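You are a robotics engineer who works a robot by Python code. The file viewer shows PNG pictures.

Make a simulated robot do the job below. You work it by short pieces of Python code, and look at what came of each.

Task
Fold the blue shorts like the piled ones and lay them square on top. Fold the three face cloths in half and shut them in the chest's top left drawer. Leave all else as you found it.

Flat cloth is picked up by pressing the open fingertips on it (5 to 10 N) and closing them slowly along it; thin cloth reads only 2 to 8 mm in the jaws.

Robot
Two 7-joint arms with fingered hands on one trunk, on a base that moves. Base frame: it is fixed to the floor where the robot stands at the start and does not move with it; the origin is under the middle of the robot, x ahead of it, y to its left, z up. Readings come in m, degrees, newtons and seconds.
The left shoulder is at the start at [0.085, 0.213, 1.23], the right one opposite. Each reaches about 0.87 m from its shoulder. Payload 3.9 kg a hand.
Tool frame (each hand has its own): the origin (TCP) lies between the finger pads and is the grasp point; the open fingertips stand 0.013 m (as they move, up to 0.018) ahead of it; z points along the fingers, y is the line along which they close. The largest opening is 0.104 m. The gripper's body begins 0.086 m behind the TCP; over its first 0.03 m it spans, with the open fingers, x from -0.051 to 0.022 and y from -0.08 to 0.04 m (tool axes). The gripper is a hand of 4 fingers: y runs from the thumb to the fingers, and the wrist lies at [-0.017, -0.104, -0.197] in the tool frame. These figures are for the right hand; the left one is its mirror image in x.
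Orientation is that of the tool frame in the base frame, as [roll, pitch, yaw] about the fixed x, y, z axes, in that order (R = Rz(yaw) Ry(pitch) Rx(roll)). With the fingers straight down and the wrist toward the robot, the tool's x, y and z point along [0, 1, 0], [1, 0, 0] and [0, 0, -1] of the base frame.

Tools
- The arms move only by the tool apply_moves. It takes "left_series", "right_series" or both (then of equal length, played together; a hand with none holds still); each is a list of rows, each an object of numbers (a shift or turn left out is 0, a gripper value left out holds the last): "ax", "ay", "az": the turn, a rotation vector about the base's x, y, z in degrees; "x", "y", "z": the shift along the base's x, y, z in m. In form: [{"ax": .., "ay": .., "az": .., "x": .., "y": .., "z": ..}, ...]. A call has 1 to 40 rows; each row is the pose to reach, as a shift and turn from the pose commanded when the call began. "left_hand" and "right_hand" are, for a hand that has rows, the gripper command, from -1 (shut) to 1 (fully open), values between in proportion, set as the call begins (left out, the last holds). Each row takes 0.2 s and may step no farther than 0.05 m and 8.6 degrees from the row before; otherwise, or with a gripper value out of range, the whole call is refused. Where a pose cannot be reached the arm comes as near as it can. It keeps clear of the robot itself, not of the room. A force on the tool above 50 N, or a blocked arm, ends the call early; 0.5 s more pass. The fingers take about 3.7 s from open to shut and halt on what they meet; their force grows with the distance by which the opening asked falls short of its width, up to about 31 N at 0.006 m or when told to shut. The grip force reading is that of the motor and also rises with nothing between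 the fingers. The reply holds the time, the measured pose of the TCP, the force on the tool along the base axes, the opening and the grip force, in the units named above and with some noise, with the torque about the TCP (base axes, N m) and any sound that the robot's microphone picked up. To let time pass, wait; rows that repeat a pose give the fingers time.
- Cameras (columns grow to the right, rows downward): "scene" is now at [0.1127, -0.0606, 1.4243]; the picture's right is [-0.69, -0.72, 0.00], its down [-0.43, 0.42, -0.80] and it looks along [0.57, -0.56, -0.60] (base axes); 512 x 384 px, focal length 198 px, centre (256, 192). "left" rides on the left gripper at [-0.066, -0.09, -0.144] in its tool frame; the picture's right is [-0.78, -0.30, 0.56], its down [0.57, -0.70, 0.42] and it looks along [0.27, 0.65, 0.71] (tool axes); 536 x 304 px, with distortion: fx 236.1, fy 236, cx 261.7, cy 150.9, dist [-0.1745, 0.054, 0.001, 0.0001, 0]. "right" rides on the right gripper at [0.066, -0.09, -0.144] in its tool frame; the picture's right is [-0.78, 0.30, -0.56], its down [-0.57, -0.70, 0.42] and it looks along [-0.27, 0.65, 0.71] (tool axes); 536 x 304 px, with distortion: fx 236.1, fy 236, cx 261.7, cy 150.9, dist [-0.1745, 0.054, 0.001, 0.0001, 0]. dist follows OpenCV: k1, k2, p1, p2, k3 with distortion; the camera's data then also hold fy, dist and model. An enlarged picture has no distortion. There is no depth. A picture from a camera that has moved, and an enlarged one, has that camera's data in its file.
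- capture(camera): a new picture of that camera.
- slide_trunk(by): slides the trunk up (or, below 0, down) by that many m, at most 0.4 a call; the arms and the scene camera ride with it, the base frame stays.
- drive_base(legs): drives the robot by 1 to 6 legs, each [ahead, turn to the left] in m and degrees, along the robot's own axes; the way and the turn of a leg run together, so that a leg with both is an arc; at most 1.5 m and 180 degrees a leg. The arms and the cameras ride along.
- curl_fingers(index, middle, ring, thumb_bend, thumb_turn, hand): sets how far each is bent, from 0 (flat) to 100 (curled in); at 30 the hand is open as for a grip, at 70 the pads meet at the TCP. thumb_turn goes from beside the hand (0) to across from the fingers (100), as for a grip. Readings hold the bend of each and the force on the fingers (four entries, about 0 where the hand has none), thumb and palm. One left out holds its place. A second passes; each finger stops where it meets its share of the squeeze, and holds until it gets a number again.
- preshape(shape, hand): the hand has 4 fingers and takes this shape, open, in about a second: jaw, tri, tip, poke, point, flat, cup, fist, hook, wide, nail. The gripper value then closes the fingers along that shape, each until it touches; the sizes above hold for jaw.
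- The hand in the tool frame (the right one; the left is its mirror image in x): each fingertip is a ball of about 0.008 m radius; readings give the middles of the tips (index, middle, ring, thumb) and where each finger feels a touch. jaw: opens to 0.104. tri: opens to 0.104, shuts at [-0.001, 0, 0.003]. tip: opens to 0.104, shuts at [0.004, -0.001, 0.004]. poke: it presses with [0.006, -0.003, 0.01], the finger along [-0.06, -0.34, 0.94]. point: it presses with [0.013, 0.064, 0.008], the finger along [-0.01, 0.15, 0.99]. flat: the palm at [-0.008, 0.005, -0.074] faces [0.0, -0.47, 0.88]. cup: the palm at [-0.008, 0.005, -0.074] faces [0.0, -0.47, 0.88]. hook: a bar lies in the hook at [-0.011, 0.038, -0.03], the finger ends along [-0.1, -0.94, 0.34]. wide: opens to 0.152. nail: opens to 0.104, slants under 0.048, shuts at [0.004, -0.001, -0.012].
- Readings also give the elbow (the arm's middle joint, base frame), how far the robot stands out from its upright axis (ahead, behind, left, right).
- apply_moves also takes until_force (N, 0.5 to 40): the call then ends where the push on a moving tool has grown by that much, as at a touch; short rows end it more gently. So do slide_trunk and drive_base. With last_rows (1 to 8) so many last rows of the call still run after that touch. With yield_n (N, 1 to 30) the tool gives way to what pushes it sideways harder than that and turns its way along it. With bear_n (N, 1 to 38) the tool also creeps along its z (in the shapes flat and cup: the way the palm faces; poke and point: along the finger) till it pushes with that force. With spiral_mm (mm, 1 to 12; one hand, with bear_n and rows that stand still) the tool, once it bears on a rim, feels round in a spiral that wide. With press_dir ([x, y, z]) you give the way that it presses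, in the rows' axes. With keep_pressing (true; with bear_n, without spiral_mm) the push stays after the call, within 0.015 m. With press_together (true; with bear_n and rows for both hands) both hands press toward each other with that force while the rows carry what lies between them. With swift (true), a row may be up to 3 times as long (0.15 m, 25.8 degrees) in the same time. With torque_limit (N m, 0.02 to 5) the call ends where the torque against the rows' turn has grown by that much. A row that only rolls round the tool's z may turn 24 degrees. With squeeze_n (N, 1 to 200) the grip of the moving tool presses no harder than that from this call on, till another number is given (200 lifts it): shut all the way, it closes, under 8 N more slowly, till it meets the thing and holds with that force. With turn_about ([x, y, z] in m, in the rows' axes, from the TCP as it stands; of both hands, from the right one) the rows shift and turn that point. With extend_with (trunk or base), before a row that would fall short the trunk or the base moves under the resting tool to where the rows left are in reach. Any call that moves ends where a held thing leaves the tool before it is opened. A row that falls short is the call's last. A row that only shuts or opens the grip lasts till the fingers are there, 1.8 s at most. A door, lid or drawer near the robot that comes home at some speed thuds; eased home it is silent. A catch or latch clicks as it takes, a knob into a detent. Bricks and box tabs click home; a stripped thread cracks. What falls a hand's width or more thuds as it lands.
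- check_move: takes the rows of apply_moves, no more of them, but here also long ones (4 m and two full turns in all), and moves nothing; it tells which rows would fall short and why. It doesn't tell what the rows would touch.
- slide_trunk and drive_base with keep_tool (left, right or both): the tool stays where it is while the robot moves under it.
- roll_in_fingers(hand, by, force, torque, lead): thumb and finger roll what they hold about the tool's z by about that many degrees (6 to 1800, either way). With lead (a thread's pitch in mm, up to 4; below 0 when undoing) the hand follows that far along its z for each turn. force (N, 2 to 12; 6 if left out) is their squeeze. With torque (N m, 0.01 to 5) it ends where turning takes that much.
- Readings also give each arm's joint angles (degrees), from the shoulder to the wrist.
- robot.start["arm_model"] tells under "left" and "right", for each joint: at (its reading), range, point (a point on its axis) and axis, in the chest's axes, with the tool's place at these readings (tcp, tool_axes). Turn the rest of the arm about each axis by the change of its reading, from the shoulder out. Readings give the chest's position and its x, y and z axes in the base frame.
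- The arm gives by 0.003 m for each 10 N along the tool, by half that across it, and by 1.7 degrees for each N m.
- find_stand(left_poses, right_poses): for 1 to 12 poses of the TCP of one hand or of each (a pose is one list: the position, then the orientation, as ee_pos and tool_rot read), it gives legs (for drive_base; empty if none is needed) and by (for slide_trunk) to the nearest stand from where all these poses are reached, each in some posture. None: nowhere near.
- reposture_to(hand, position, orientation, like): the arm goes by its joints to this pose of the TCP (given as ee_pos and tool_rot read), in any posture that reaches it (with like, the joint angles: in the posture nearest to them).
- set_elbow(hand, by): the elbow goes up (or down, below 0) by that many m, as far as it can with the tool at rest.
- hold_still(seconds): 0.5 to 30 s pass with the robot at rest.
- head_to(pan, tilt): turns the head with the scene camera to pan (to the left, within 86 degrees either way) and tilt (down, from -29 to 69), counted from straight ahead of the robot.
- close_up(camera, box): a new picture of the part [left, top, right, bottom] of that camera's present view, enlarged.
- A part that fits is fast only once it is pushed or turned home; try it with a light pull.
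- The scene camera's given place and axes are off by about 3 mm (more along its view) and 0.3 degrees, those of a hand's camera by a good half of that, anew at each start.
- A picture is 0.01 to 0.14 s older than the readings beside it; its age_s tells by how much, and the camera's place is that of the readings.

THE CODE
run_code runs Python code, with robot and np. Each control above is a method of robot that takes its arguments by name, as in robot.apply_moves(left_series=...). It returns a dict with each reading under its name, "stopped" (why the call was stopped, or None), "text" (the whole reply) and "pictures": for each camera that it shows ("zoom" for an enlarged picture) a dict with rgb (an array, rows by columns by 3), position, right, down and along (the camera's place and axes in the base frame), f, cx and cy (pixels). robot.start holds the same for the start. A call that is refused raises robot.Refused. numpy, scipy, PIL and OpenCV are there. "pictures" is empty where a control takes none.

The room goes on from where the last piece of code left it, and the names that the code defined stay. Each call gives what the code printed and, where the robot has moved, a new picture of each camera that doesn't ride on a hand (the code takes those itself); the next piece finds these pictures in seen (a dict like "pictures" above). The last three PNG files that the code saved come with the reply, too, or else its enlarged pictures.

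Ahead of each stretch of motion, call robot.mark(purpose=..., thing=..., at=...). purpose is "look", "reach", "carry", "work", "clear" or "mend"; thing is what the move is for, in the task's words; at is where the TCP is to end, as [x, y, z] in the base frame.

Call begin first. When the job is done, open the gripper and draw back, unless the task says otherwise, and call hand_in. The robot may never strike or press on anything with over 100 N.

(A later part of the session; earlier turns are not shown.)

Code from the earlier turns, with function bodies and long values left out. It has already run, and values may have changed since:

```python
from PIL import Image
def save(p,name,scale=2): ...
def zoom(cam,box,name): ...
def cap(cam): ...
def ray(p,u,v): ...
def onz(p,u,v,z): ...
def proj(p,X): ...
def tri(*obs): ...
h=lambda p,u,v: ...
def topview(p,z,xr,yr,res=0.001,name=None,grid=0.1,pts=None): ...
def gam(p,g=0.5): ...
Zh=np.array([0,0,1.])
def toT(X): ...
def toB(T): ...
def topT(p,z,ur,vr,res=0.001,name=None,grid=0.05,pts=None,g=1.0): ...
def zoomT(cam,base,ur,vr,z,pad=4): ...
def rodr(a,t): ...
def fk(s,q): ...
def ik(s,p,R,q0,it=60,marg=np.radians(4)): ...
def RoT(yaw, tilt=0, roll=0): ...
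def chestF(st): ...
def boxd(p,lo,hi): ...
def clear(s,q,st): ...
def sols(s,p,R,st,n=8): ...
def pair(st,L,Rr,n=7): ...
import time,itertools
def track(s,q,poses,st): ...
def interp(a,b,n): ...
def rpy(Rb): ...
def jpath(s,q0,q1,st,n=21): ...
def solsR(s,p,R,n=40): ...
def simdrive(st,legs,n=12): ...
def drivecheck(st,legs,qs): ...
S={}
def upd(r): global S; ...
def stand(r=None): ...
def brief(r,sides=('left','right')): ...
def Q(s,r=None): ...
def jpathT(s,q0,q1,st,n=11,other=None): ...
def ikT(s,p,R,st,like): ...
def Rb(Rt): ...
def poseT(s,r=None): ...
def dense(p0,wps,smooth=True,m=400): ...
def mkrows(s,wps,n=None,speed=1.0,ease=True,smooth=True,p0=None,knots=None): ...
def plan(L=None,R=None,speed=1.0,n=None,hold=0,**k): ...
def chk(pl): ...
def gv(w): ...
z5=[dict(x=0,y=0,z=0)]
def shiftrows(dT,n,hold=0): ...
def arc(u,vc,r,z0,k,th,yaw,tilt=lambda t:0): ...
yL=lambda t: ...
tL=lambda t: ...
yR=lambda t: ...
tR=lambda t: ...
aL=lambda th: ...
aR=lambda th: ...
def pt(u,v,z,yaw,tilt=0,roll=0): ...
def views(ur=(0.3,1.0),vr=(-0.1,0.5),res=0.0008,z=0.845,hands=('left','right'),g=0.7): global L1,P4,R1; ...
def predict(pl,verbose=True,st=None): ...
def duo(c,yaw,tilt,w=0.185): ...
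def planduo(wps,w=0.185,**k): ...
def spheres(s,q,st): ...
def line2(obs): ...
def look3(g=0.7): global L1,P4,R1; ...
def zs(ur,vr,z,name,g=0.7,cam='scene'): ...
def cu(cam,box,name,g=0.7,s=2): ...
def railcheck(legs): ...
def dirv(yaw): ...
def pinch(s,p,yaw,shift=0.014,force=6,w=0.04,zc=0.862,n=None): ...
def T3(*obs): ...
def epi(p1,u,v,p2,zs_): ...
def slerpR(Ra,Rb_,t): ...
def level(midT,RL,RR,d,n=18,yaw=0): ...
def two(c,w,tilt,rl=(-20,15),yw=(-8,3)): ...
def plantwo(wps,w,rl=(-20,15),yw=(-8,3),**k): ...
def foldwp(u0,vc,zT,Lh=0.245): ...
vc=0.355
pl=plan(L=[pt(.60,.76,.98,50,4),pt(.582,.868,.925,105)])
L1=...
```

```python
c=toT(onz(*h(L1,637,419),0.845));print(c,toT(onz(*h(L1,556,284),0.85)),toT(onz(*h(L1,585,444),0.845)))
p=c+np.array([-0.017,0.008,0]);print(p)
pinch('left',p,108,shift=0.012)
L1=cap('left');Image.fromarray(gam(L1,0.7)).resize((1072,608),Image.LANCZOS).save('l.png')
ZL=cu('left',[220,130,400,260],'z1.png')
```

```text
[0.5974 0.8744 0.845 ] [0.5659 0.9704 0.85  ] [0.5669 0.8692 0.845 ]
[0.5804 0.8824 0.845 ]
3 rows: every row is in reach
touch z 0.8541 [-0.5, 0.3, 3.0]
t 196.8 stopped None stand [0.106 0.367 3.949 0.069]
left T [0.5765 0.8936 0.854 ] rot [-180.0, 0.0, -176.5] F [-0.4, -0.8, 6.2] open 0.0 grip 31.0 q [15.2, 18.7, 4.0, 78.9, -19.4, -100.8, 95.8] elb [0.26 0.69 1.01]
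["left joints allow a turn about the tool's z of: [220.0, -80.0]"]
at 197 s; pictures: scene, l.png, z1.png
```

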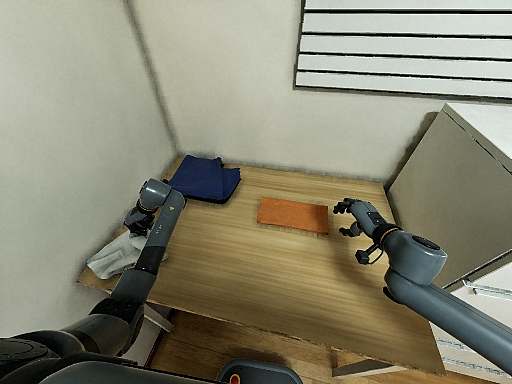

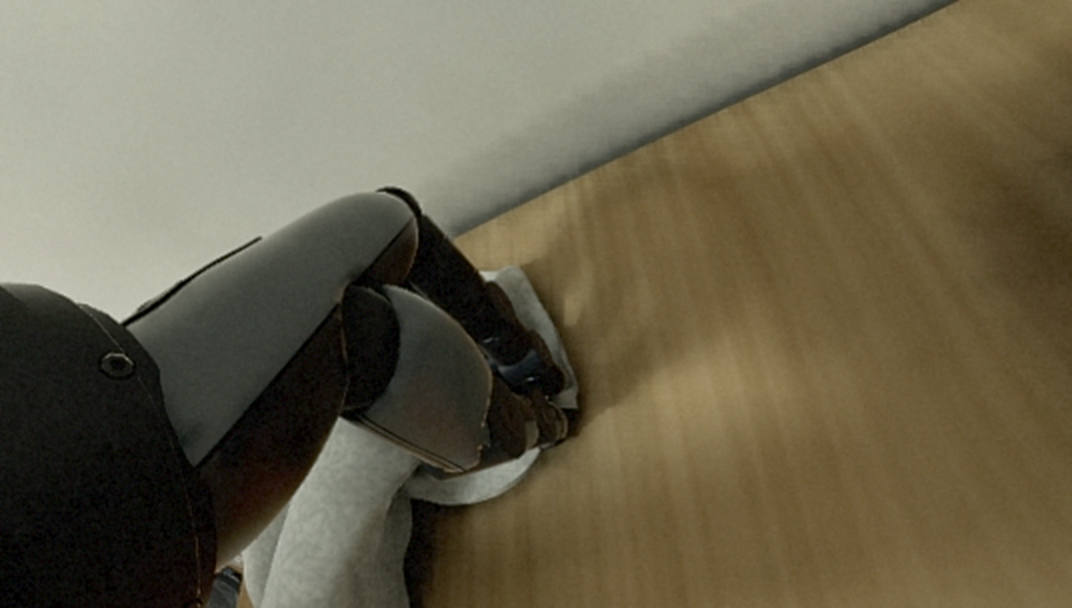

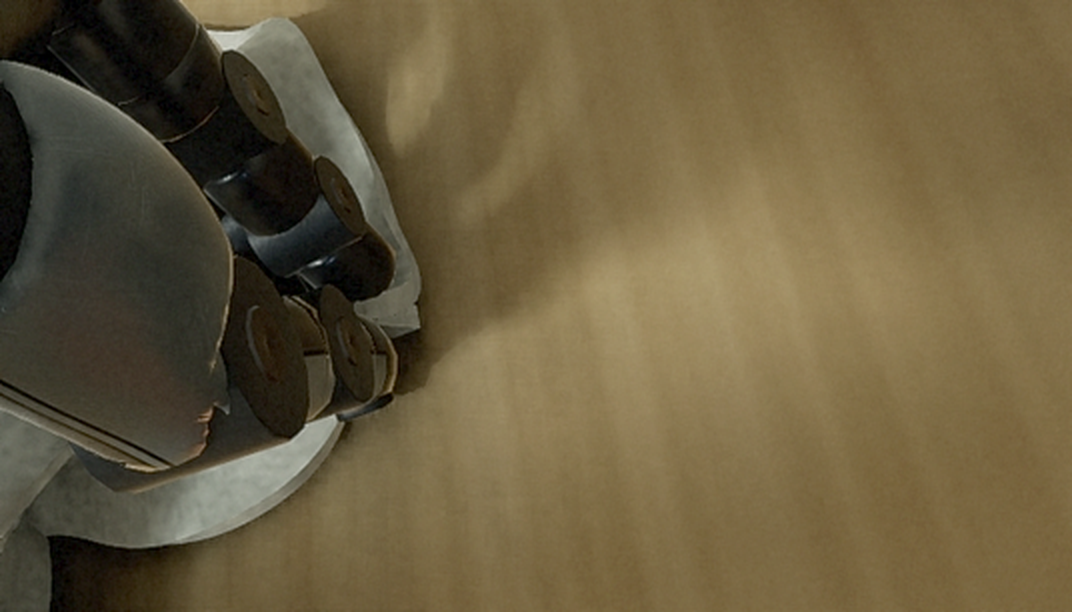

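```python
pl=plan(L=[pt(.585,.85,.93,95,0),pt(.61,.74,1.04,55,8),pt(.65,.64,1.15,15,18)],n=18)
predict(pl)
if chk(pl):
    robot.mark(purpose="work",thing="the whitish face cloth: lift it by a corner to open it",at=toB([.74,.5,1.30]).tolist())
    upd(robot.apply_moves(**pl));brief(S,('left',))
    look3()
```

```text
left end q [ 22.  27. -13. 131.   3. -98.  37.] elb [0.29 0.72 1.04] err 0.0 {'chest': 0.585, 'back': 0.373, 'left': 0.07, 'table': 0.131, 'body': 0.098}
18 rows: every row is in reach
t 200.9 stopped None stand [0.106 0.368 3.96  0.07 ]
left T [0.6498 0.6399 1.1468] rot [162.2, -0.1, 90.5] F [0.2, -0.3, -0.3] open 0.0 grip 31.6 q [21.7, 27.4, -12.9, 131.4, 2.9, -97.9, 37.0] elb [0.29 0.72 1.04]
["left joints allow a turn about the tool's z of: [250.0, -70.0]"]
at 202 s; pictures: scene, l.png, r.png, a.png
```

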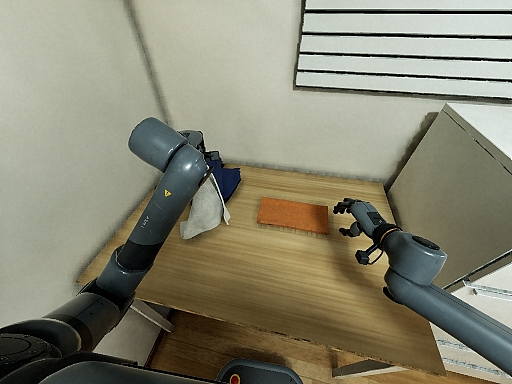

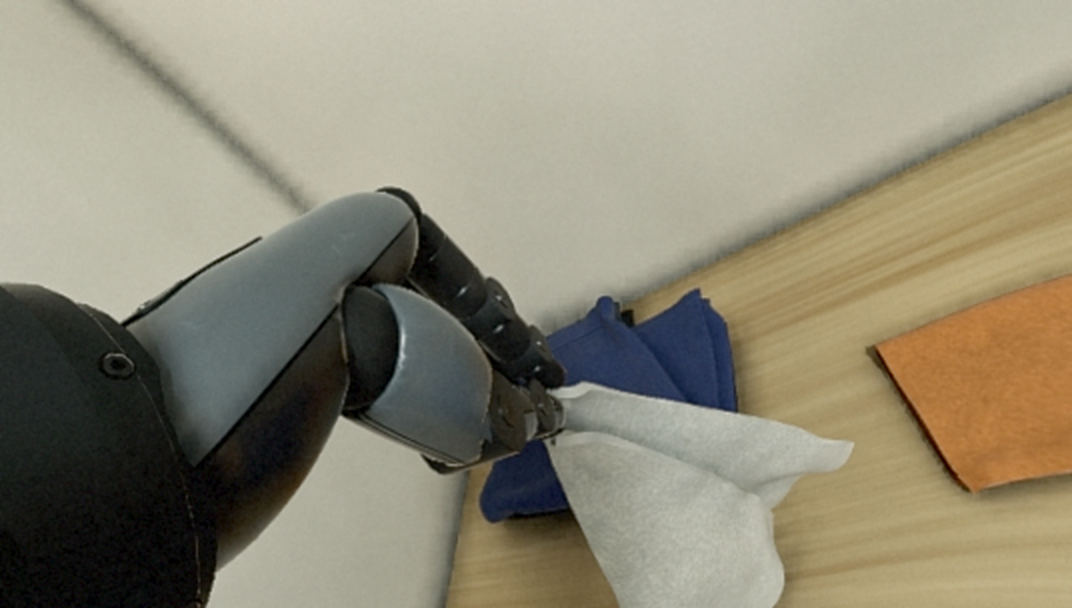

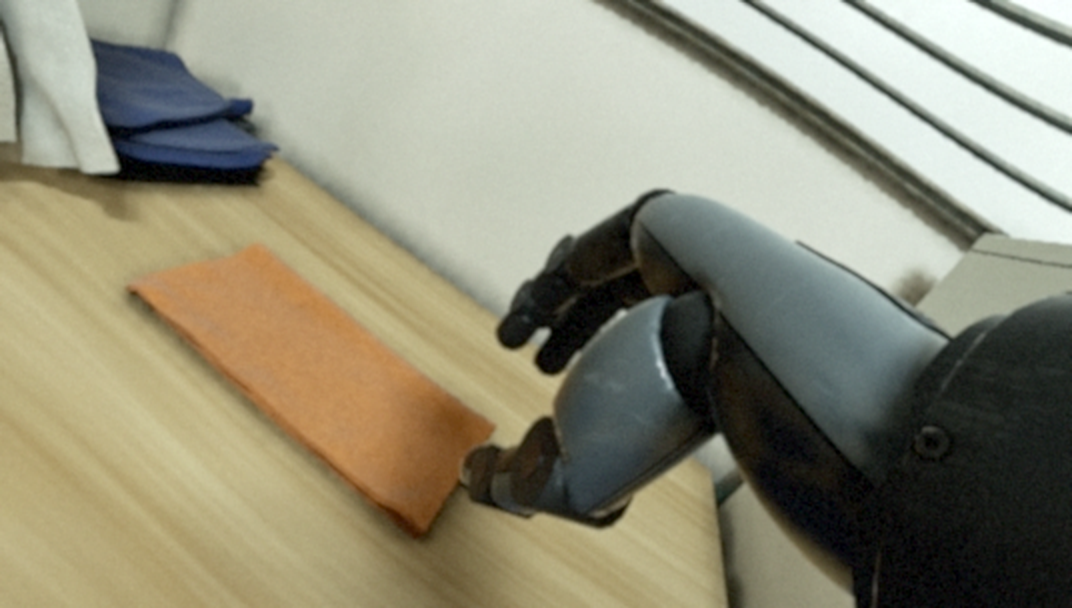

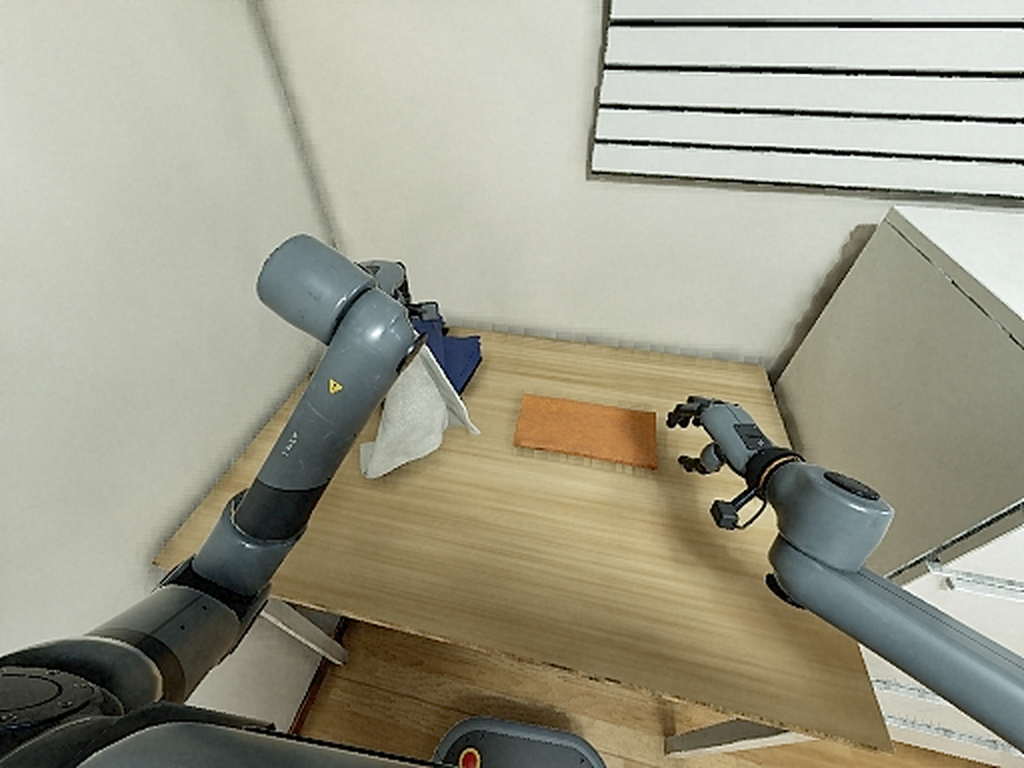

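```python
pl=plan(L=[pt(.68,.60,1.26,-2,26),pt(.74,.49,1.31,-15,32)],n=11)
predict(pl)
if chk(pl):
    upd(robot.apply_moves(**pl));brief(S,('left',))
    time.sleep(2.5)
    R1=cap('right');Image.fromarray(gam(R1,0.9)).resize((1072,608),Image.LANCZOS).save('r.png')
    ZS=cu('scene',[190,95,330,205],'z1.png',g=1)
    L1=cap('left');Image.fromarray(gam(L1,0.9)).resize((1072,608),Image.LANCZOS).save('l.png')
```

```text
left end q [ 51.  22. -14. 115.  21. -86.  25.] elb [0.41 0.67 1.13] err 0.0 {'chest': 0.529, 'back': 0.288, 'left': 0.221, 'table': 0.149, 'body': 0.14}
11 rows: every row is in reach
t 207.5 stopped None stand [0.106 0.368 3.96  0.07 ]
left T [0.7396 0.4902 1.3098] rot [147.9, 0.0, 60.8] F [0.4, 0.0, 0.0] open 0.0 grip 31.4 q [50.6, 21.6, -14.3, 115.6, 20.6, -85.8, 24.7] elb [0.41 0.67 1.12]
["left joints allow a turn about the tool's z of: [210.0, -80.0]"]
at 212 s; pictures: scene, r.png, z1.png, l.png
```

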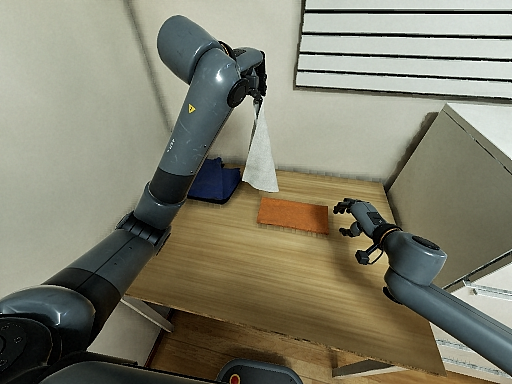

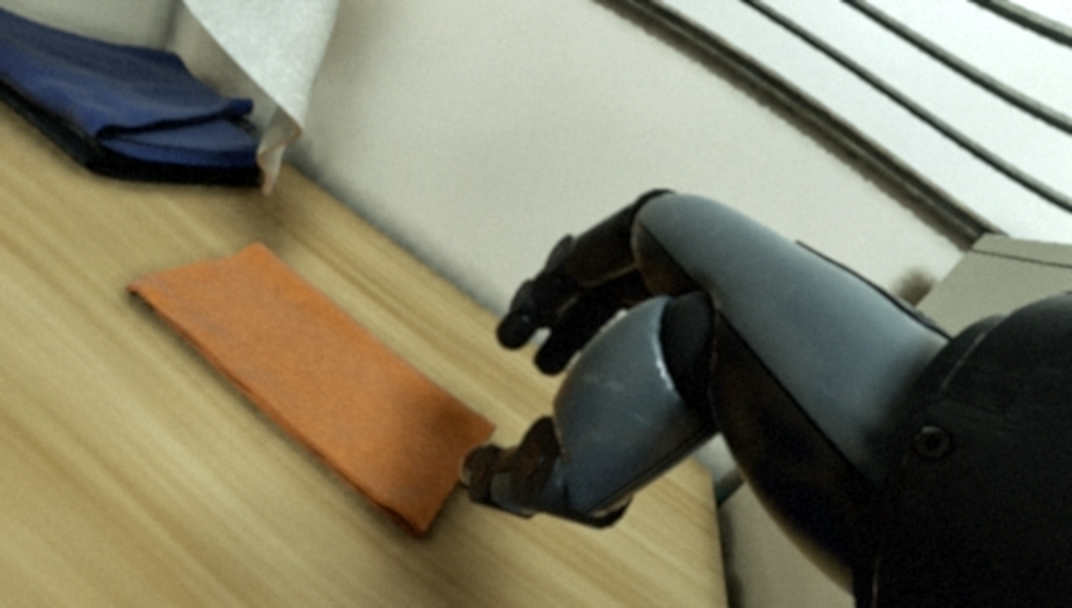

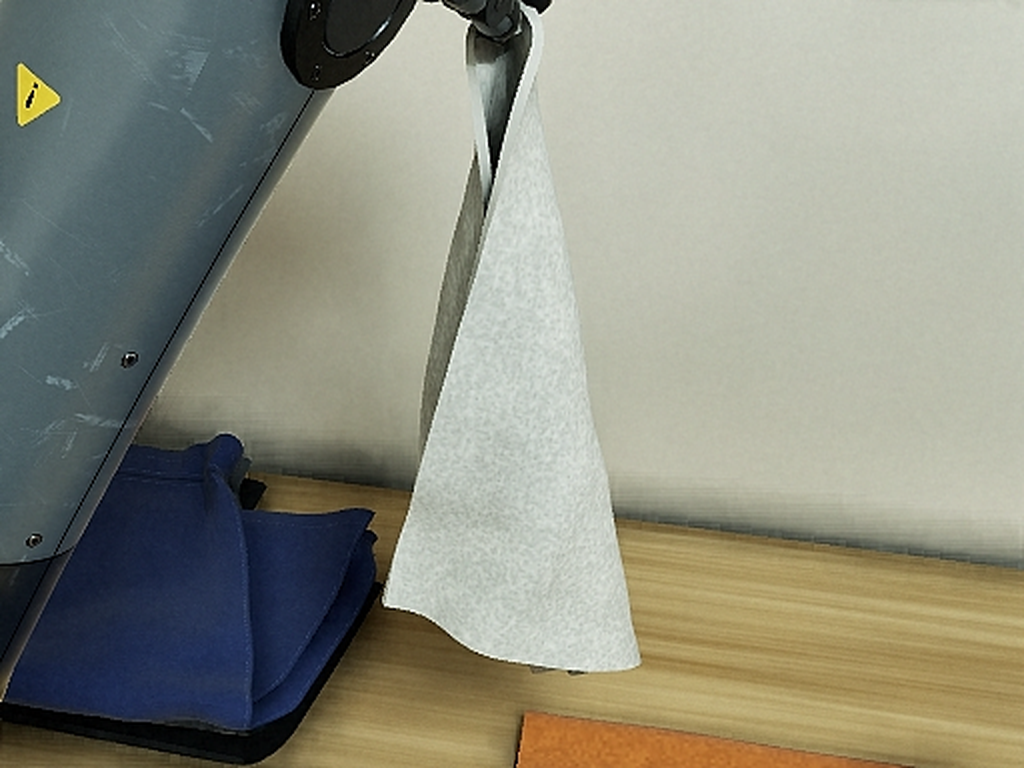

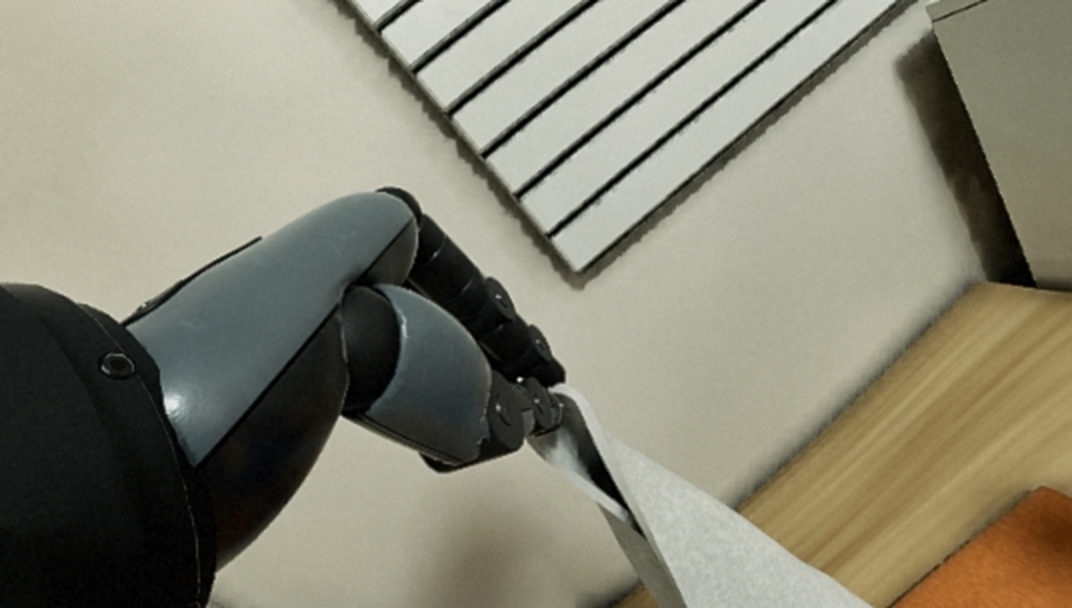

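```python
o,d=ray(*h(ZS,385,600));o=toT(o);d=toT(d);g=poseT('left')[0]
for t in np.arange(0.58,0.70,0.015):
    X=o+d*t;print(X.round(3),round(np.linalg.norm(X-g),3))
for vt,yl,yr,rl in ((0.42,20,65,-70),(0.42,25,70,-60),(0.38,20,60,-70)):
    top=np.array([0.76,vt,1.32]);Cc=top+rodr(Zh,np.radians(yl+15))@np.array([-0.05,0.06,-0.24]);Rg=RoT(yr,0,rl)
    pl=plan(L=[(top,RoT(yl,32))],R=[([0.62,0.30,1.04],RoT(40,15,-25)),(Cc-0.06*Rg[:,2],Rg)]);print(vt,yl,yr,rl,Cc.round(3));predict(pl);chk(pl)
```

```text
[0.649 0.518 1.097] 0.233
[0.66  0.521 1.087] 0.239
[0.671 0.525 1.077] 0.246
[0.681 0.528 1.067] 0.253
[0.692 0.531 1.057] 0.261
[0.703 0.535 1.047] 0.269
[0.713 0.538 1.037] 0.278
[0.724 0.541 1.027] 0.288
0.42 20 65 -70 [0.685 0.44  1.08 ]
left end q [  69.   10.  -34.   92.  -11. -104.   55.] elb [0.46 0.59 1.19] err 0.0 {'chest': 0.379, 'back': 0.275, 'left': 0.275, 'table': 0.226, 'body': 0.168}
right end q [ 65.  30. -85. 118. -10. -90.  19.] elb [0.48 0.1  1.17] err 0.0 {'chest': 0.048, 'back': 0.385, 'left': 0.471, 'table': 0.193, 'body': 0.116}
13 rows: every row is in reach
0.42 25 70 -60 [0.683 0.434 1.08 ]
left end q [  71.    9.  -35.   89.  -13. -107.   57.] elb [0.46 0.58 1.19] err 0.0 {'chest': 0.366, 'back': 0.275, 'left': 0.276, 'table': 0.227, 'body': 0.168}
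right end q [ 64.  38. -78. 125.   2. -82.  17.] elb [0.47 0.06 1.19] err 0.0 {'chest': 0.041, 'back': 0.385, 'left': 0.488, 'table': 0.193, 'body': 0.118}
12 rows: every row is in reach
0.38 20 60 -70 [0.685 0.4   1.08 ]
left end q [  72.    6.  -37.   87.  -11. -104.   58.] elb [0.46 0.56 1.2 ] err 0.0 {'chest': 0.344, 'back': 0.275, 'left': 0.276, 'table': 0.227, 'body': 0.167}
right end q [ 63.  34. -84. 121. -10. -94.  20.] elb [0.47 0.08 1.17] err 0.0 {'chest': 0.046, 'back': 0.385, 'left': 0.504, 'table': 0.193, 'body': 0.116}
13 rows: every row is in reach
at 212 s; pictures: scene
```

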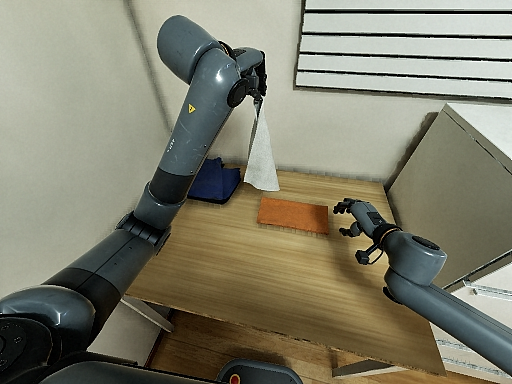

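```python
top=np.array([0.77,0.43,1.32]);Cc=top+rodr(Zh,np.radians(35))@np.array([-0.055,0.04,-0.243]);Rg=RoT(65,0,-70);print(Cc)
pl=plan(L=[(top,RoT(20,32))],R=[([0.61,0.32,1.04],RoT(42,14,-25)),(Cc-0.075*Rg[:,2]+[0,0,0.01],Rg)],n=18);predict(pl)
if chk(pl):
    robot.mark(purpose="reach",thing="the whitish face cloth's second corner",at=toB(Cc).tolist())
    upd(robot.apply_moves(**pl,right_hand=gv(0.028)));brief(S)
    time.sleep(2.5)
    R1=cap('right');Image.fromarray(gam(R1,0.9)).resize((1072,608),Image.LANCZOS).save('r.png')
    ZS=cu('scene',[200,95,350,215],'z1.png',g=1)
    L1=cap('left');Image.fromarray(gam(L1,0.9)).resize((1072,608),Image.LANCZOS).save('l.png')
```

```text
[0.702  0.4312 1.077 ]
left end q [  68.   11.  -33.   91.  -10. -102.   54.] elb [0.46 0.59 1.19] err 0.0 {'chest': 0.389, 'back': 0.265, 'left': 0.274, 'table': 0.226, 'body': 0.168}
right end q [ 64.  31. -82. 119.  -9. -90.  16.] elb [0.47 0.1  1.17] err 0.0 {'chest': 0.055, 'back': 0.385, 'left': 0.474, 'table': 0.19, 'body': 0.11}
18 rows: every row is in reach
t 217.1 stopped None stand [0.106 0.368 3.96  0.069]
left T [0.7701 0.4298 1.3206] rot [147.9, 0.2, 95.4] F [0.4, -0.3, 0.1] open 0.0 grip 31.0 q [69.2, 12.5, -34.5, 91.9, -8.2, -102.3, 55.4] elb [0.46 0.6  1.19]
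right T [0.6384 0.4609 1.1129] rot [-179.4, 70.3, 140.9] F [-0.6, 0.0, 2.1] open 0.0294 grip 0.1 q [66.5, 31.5, -83.8, 118.9, -7.7, -90.2, 18.3] elb [0.48 0.1  1.18]
["left joints allow a turn about the tool's z of: [160.0, -30.0]", "right joints allow a turn about the tool's z of: [120.0, -20.0]"]
at 220 s; pictures: scene, r.png, z1.png, l.png
```

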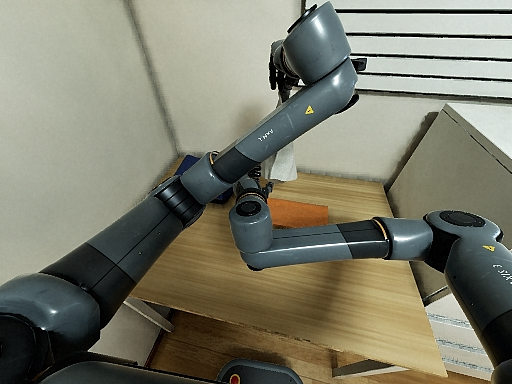

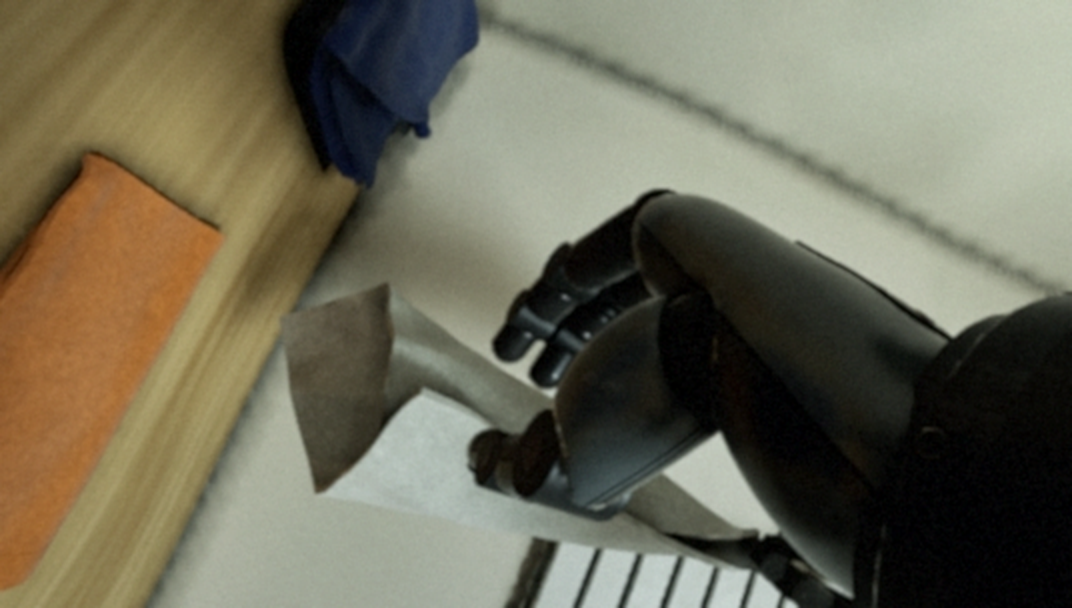

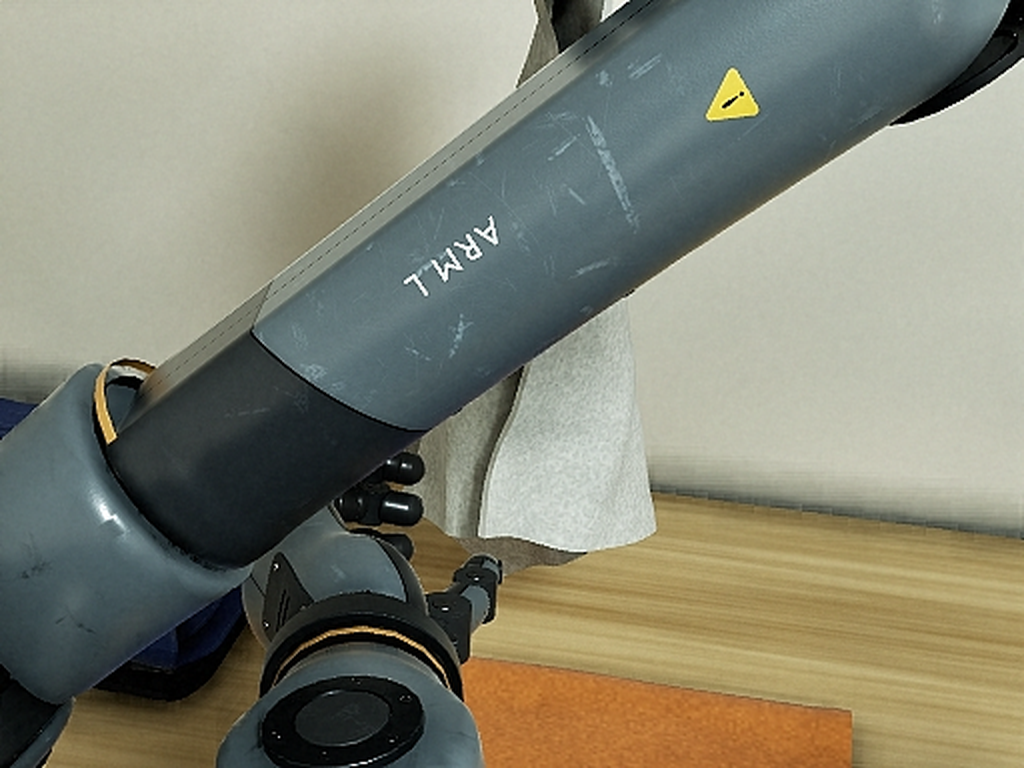

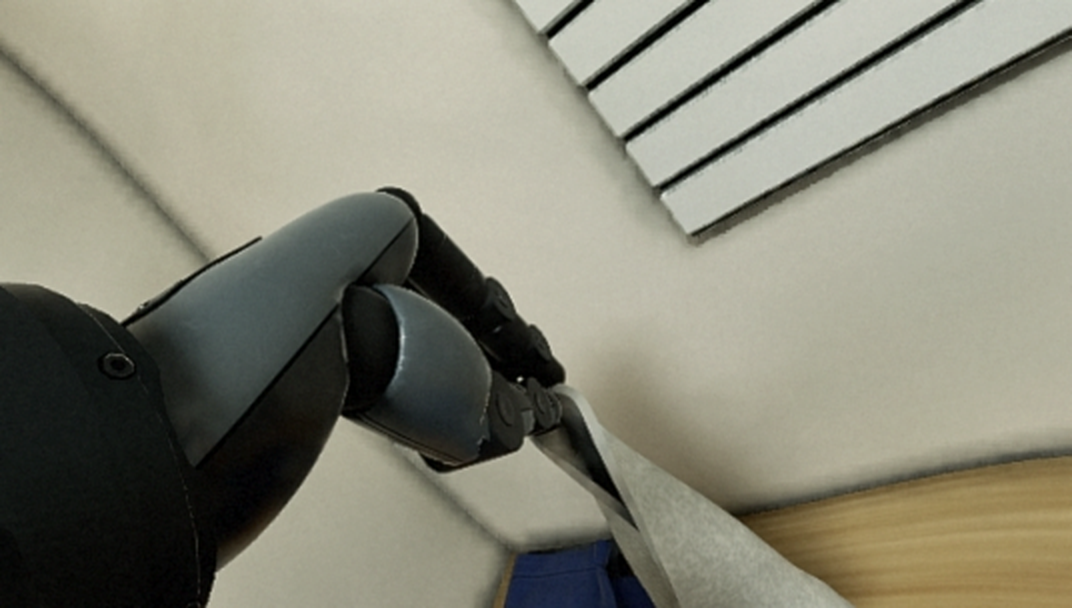

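```python
ZS=cu('scene',[245,155,305,200],'z1.png',g=1)
ZR=cu('right',[130,130,300,260],'z2.png',g=0.9)
p,R_=poseT('right')
for n,t in zip(('index','middle','ring','thumb'),S['right_fingertips']):
    X=p+R_@np.array(t);print(n,X.round(4),(proj(ZS,toB(X))[0]*2).round(),(proj(ZR,toB(X))[0]*2).round())
```

```text
index [0.6485 0.4805 1.1045] [158. 437.] [744. 189.]
middle [0.6536 0.4771 1.1214] [184. 343.] [815. 244.]
ring [0.6571 0.4765 1.1417] [192. 233.] [906. 290.]
thumb [0.6303 0.4392 1.1123] [386. 510.] [700. 425.]
at 220 s; pictures: z1.png, z2.png
```

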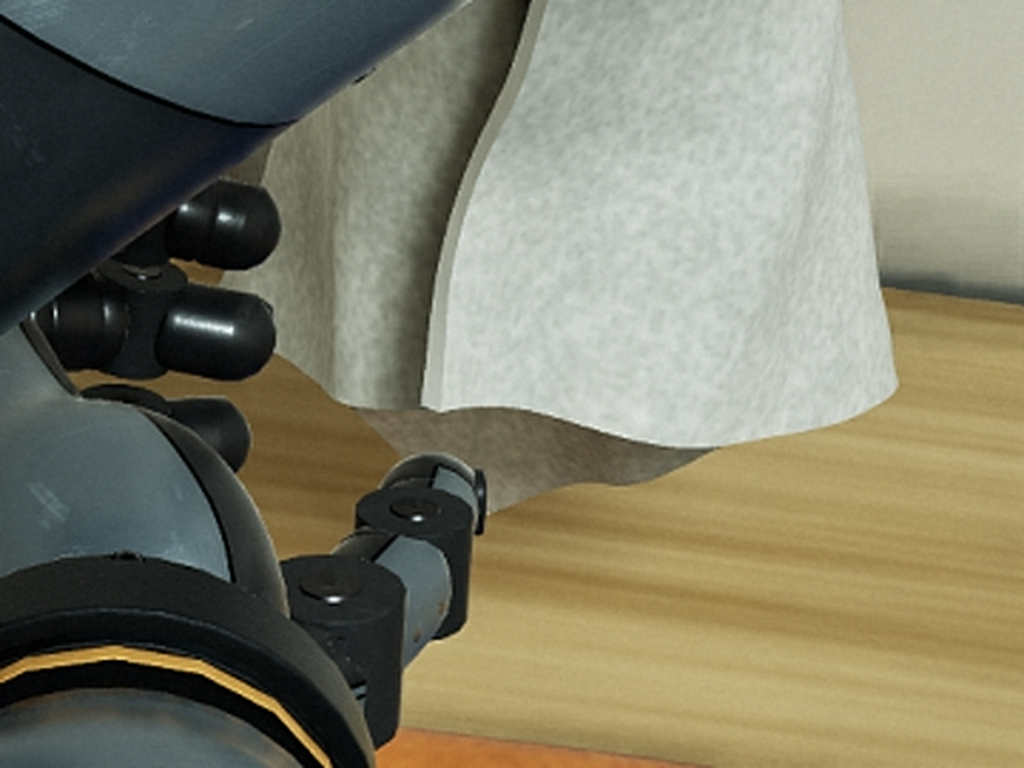

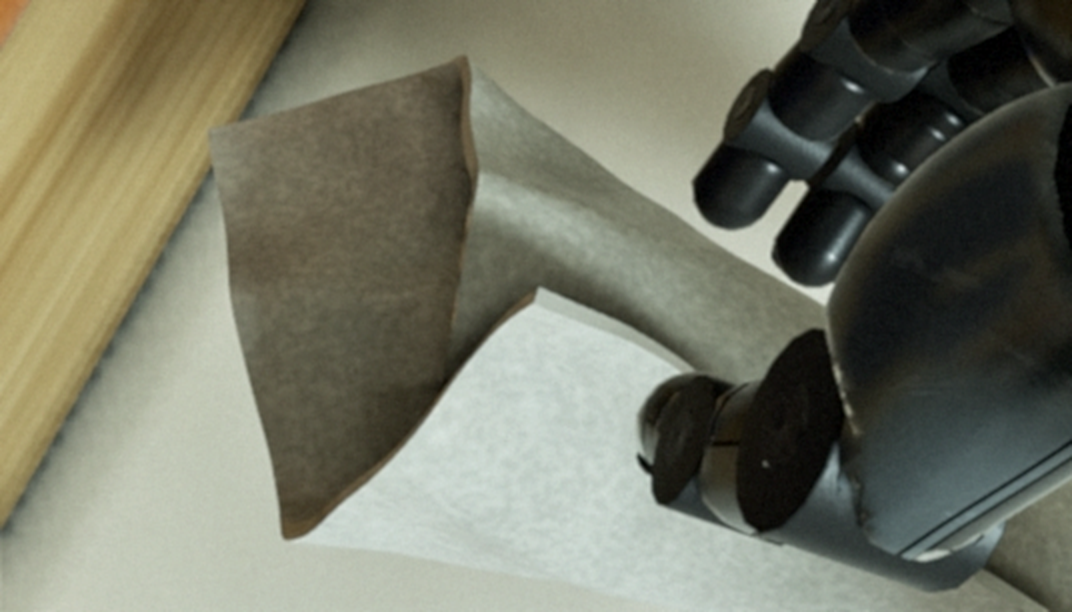

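```python
print('corner',T3((ZS,431,408),(ZR,537,293)))
print('right fold',T3((ZS,897,385),(ZR,283,538)))
print('index seen',T3((ZS,212,437),(ZR,735,190)),'middle',T3((ZS,235,337),(ZR,813,245)))
print('inner bend',T3((ZS,338,403),(ZR,479,172)),'left fold',T3((ZS,215,290),(ZR,467,57)))
print('bottom edge');epi(ZS,560,425,ZR,np.arange(1.04,1.08,0.005))
print('side edge');epi(ZS,447,270,ZR,np.arange(1.07,1.11,0.005))
```

```text
corner (array([0.7049, 0.4451, 1.0703]), [0.0035, 0.0035])
right fold (array([0.7844, 0.3568, 1.025 ]), [0.0023, 0.0023])
index seen (array([0.6519, 0.4762, 1.1027]), [0.0041, 0.0041]) middle (array([0.6569, 0.4733, 1.1211]), [0.004, 0.004])
inner bend (array([0.7384, 0.4679, 1.0385]), [0.0039, 0.0039]) left fold (array([0.8119, 0.5086, 1.0012]), [0.0047, 0.0047])
bottom edge
[0.739 0.42  1.04 ] [392. 355.]
[0.733 0.42  1.045] [404. 365.]
[0.728 0.419 1.05 ] [417. 374.]
[0.722 0.419 1.055] [430. 385.]
[0.716 0.418 1.06 ] [444. 395.]
[0.711 0.418 1.065] [458. 407.]
[0.705 0.418 1.07 ] [473. 418.]
[0.699 0.417 1.075] [489. 431.]
[0.693 0.417 1.08 ] [506. 443.]
side edge
[0.745 0.445 1.07 ] [543. 311.]
[0.739 0.444 1.075] [557. 320.]
[0.733 0.444 1.08 ] [572. 330.]
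[0.727 0.443 1.085] [587. 340.]
[0.72  0.442 1.09 ] [603. 350.]
[0.714 0.441 1.095] [620. 362.]
[0.708 0.441 1.1  ] [637. 373.]
[0.702 0.44  1.105] [656. 385.]
[0.696 0.439 1.11 ] [676. 398.]
at 220 s; pictures: none, as the robot has not moved
```

```python
Rg=RoT(52,0,-70);Ct=np.array([0.7125,0.431,1.090])+0.003*Rg[:,1]
pl=plan(R=[(Ct-0.045*Rg[:,2]+0.002*Rg[:,1],Rg),(Ct,Rg)],n=8);predict(pl)
if chk(pl):
    upd(robot.apply_moves(**pl));brief(S,('right',))
    ZS=cu('scene',[245,150,305,195],'z1.png',g=1)
    ZR=cu('right',[160,130,330,260],'z2.png',g=0.9)
```

```text
right end q [ 67.  28. -82. 103.  -5. -89.  22.] elb [0.48 0.12 1.18] err 0.0 {'chest': 0.112, 'back': 0.327, 'left': 0.468, 'table': 0.232, 'body': 0.142}
8 rows: right hand would fall short: row 4, 5, 6, 7, 8 (row 4: the arm would meet the other arm; short by 0.012 m and 3.0 degrees; another posture of the arm reaches the last pose; with extend_with the robot looks for a place from which the rows are in reach)
at 220 s; pictures: scene
```

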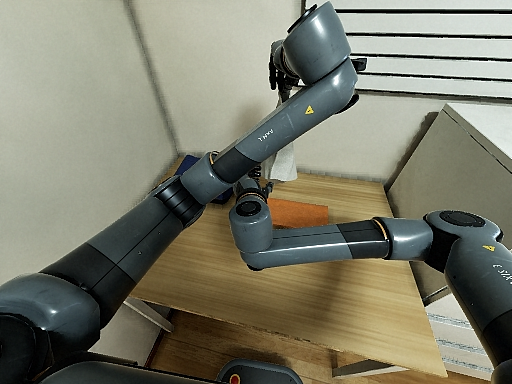

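```python
for yw,rl in ((56,-80),(60,-80),(64,-78),(65,-72)):
    Rg=RoT(yw,0,rl);Ct=np.array([0.7125,0.431,1.090])+0.003*Rg[:,1]
    pl=plan(R=[(Ct-0.045*Rg[:,2]+0.002*Rg[:,1],Rg),(Ct,Rg)],n=8)
    if chk(pl):
        print(yw,rl)
        upd(robot.apply_moves(**pl));brief(S,('right',))
        ZS=cu('scene',[245,150,305,195],'z1.png',g=1)
        ZR=cu('right',[160,130,330,260],'z2.png',g=0.9)
        break
```

```text
8 rows: every row is in reach
56 -80
t 222.1 stopped None stand [0.106 0.368 3.96  0.07 ]
right T [0.7142 0.4328 1.0897] rot [-179.5, 79.6, 132.4] F [-0.9, -0.4, 2.6] open 0.0294 grip 0.2 q [67.8, 30.0, -88.4, 102.7, -13.7, -87.3, 21.7] elb [0.48 0.11 1.19]
["right joints allow a turn about the tool's z of: [110.0, -20.0]"]
at 223 s; pictures: scene, z1.png, z2.png
```

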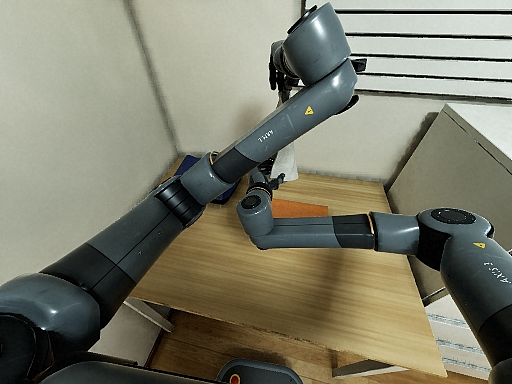

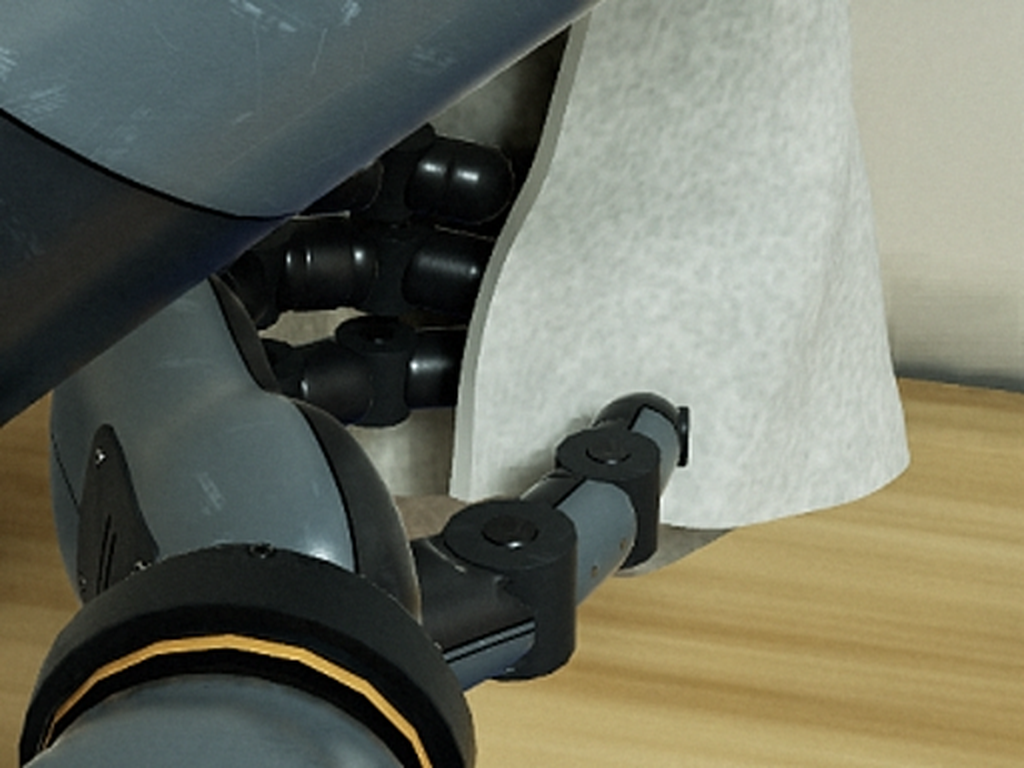

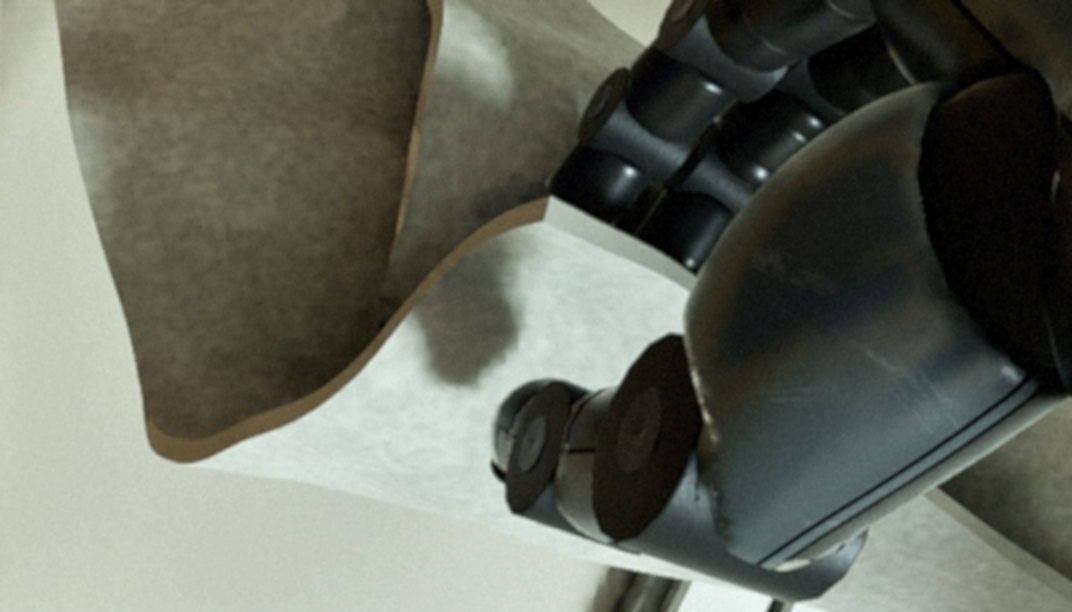

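```python
upd(robot.apply_moves(right_series=z5*7,right_hand=-1));brief(S,('right',))
print(np.linalg.norm(poseT('left')[0]-poseT('right')[0]))
ZR=cu('right',[160,130,330,260],'z2.png',g=0.9)
for yw,rl,tl in ((135,-35,0),(145,-30,-15),(155,-20,-25)):
    pl=level([0.72,0.36,1.17],RoT(-10,20,-25),RoT(yw,tl,rl),0.232,n=20);print(yw,rl,tl);predict(pl);chk(pl)
    for p in ([0.87,0.24,0.98],[0.71,0.24,0.88]):
        q,e=ikT('right',p,RoT(yw,tl,rl),stand(),[65,40,-80,70,50,-60,-40]);c,pp,rr=clear('right',q,stand());print('  ',p,np.degrees(q).round(),round(e,4),round(c['chest'],3),pp[9].round(2))
```

```text
t 226.6 stopped None stand [0.106 0.368 3.96  0.07 ]
right T [0.714  0.4333 1.0897] rot [-179.5, 79.6, 132.4] F [-0.8, -0.4, 2.7] open 0.0 grip 31.3 q [67.8, 29.9, -88.4, 102.7, -13.7, -87.3, 21.7] elb [0.48 0.11 1.19]
["right joints allow a turn about the tool's z of: [110.0, -20.0]"]
0.2377295101580787
135 -35 0
left end q [ 32.  16. -10. 117.  34. -79.  28.] elb [0.34 0.67 1.05] err 0.0 {'chest': 0.398, 'back': 0.265, 'left': 0.279, 'table': 0.147, 'body': 0.112}
right end q [  93.   75.  -83.   88.  151.  -70. -119.] elb [ 0.41 -0.04  1.37] err 0.0 {'chest': 0.02, 'back': 0.288, 'left': 0.505, 'table': 0.206, 'body': 0.184}
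20 rows: every row is in reach
   [0.87, 0.24, 0.98] [  71.   25.  -26.   21.   92.  -87. -142.] 0.0235 0.118 [0.84 0.1  1.16]
   [0.71, 0.24, 0.88] [  35.   46.  -36.   80.  104.  -73. -125.] 0.0001 0.054 [0.71 0.1  1.05]
145 -30 -15
left end q [ 32.  16. -10. 117.  34. -79.  28.] elb [0.34 0.67 1.05] err 0.0 {'chest': 0.398, 'back': 0.265, 'left': 0.279, 'table': 0.147, 'body': 0.112}
right end q [ 102.   72.  -90.   91.  141.  -72. -122.] elb [ 0.41 -0.03  1.39] err 0.0 {'chest': 0.021, 'back': 0.295, 'left': 0.505, 'table': 0.206, 'body': 0.185}
20 rows: every row is in reach
   [0.87, 0.24, 0.98] [  75.   24.  -41.   21.   92.  -86. -148.] 0.0138 0.142 [0.85 0.14 1.18]
   [0.71, 0.24, 0.88] [  43.   52.  -50.   88.   98.  -68. -124.] 0.0001 0.05 [0.71 0.14 1.08]
155 -20 -25
left end q [ 32.  16. -10. 117.  34. -79.  28.] elb [0.34 0.67 1.05] err 0.0 {'chest': 0.398, 'back': 0.265, 'left': 0.279, 'table': 0.147, 'body': 0.112}
right end q [ 103.   68.  -88.   94.  129.  -78. -118.] elb [ 0.42 -0.01  1.4 ] err 0.0 {'chest': 0.022, 'back': 0.301, 'left': 0.505, 'table': 0.206, 'body': 0.185}
20 rows: every row is in reach
   [0.87, 0.24, 0.98] [  79.   21.  -54.   22.   90.  -85. -149.] 0.0087 0.168 [0.85 0.19 1.2 ]
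   [0.71, 0.24, 0.88] [  53.   53.  -64.   92.   90.  -68. -119.] 0.0001 0.034 [0.7  0.19 1.1 ]
at 227 s; pictures: scene, z2.png
```

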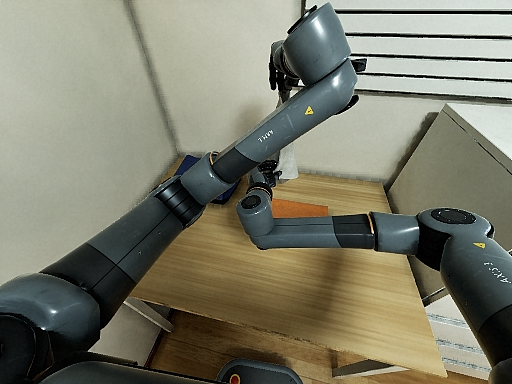

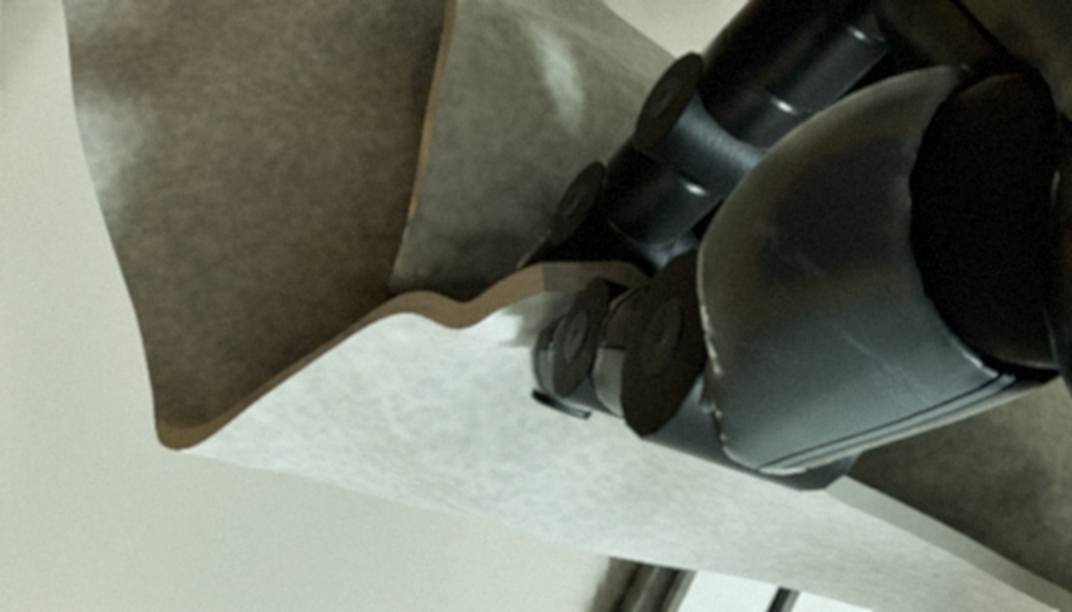

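```python
pl=level([0.72,0.40,1.17],RoT(-10,20,-25),RoT(145,-15,-28),0.228,n=22);predict(pl)
if chk(pl):
    robot.mark(purpose="work",thing="the whitish face cloth: spread it by two corners",at=toB([.72,.286,1.17]).tolist())
    upd(robot.apply_moves(**pl));brief(S)
    time.sleep(2)
    look3(0.9);ZS=cu('scene',[200,100,380,240],'a.png',g=1)
```

```text
left end q [ 30.  18.  -5. 117.  38. -80.  24.] elb [0.34 0.68 1.05] err 0.0 {'chest': 0.398, 'back': 0.265, 'left': 0.267, 'table': 0.147, 'body': 0.118}
right end q [ 100.   67.  -85.   91.  137.  -72. -114.] elb [ 0.43 -0.01  1.39] err 0.0 {'chest': 0.021, 'back': 0.292, 'left': 0.503, 'table': 0.206, 'body': 0.186}
22 rows: every row is in reach
t 231.9 stopped None stand [0.106 0.368 3.96  0.069]
left T [0.7198 0.5142 1.1704] rot [158.5, 23.2, 56.9] F [0.2, -0.8, 0.0] open 0.0 grip 31.6 q [30.8, 18.1, -4.9, 117.3, 37.9, -80.4, 24.0] elb [0.34 0.68 1.05]
right T [0.7194 0.2865 1.1704] rot [-163.2, 27.2, -131.7] F [0.3, 0.4, 0.3] open 0.0 grip 30.9 q [97.8, 66.8, -81.9, 91.3, 135.6, -72.5, -113.1] elb [ 0.43 -0.01  1.38]
["left joints allow a turn about the tool's z of: [200.0, -70.0]", "right joints allow a turn about the tool's z of: [80.0, -100.0]"]
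at 233 s; pictures: scene, l.png, r.png, a.png
```

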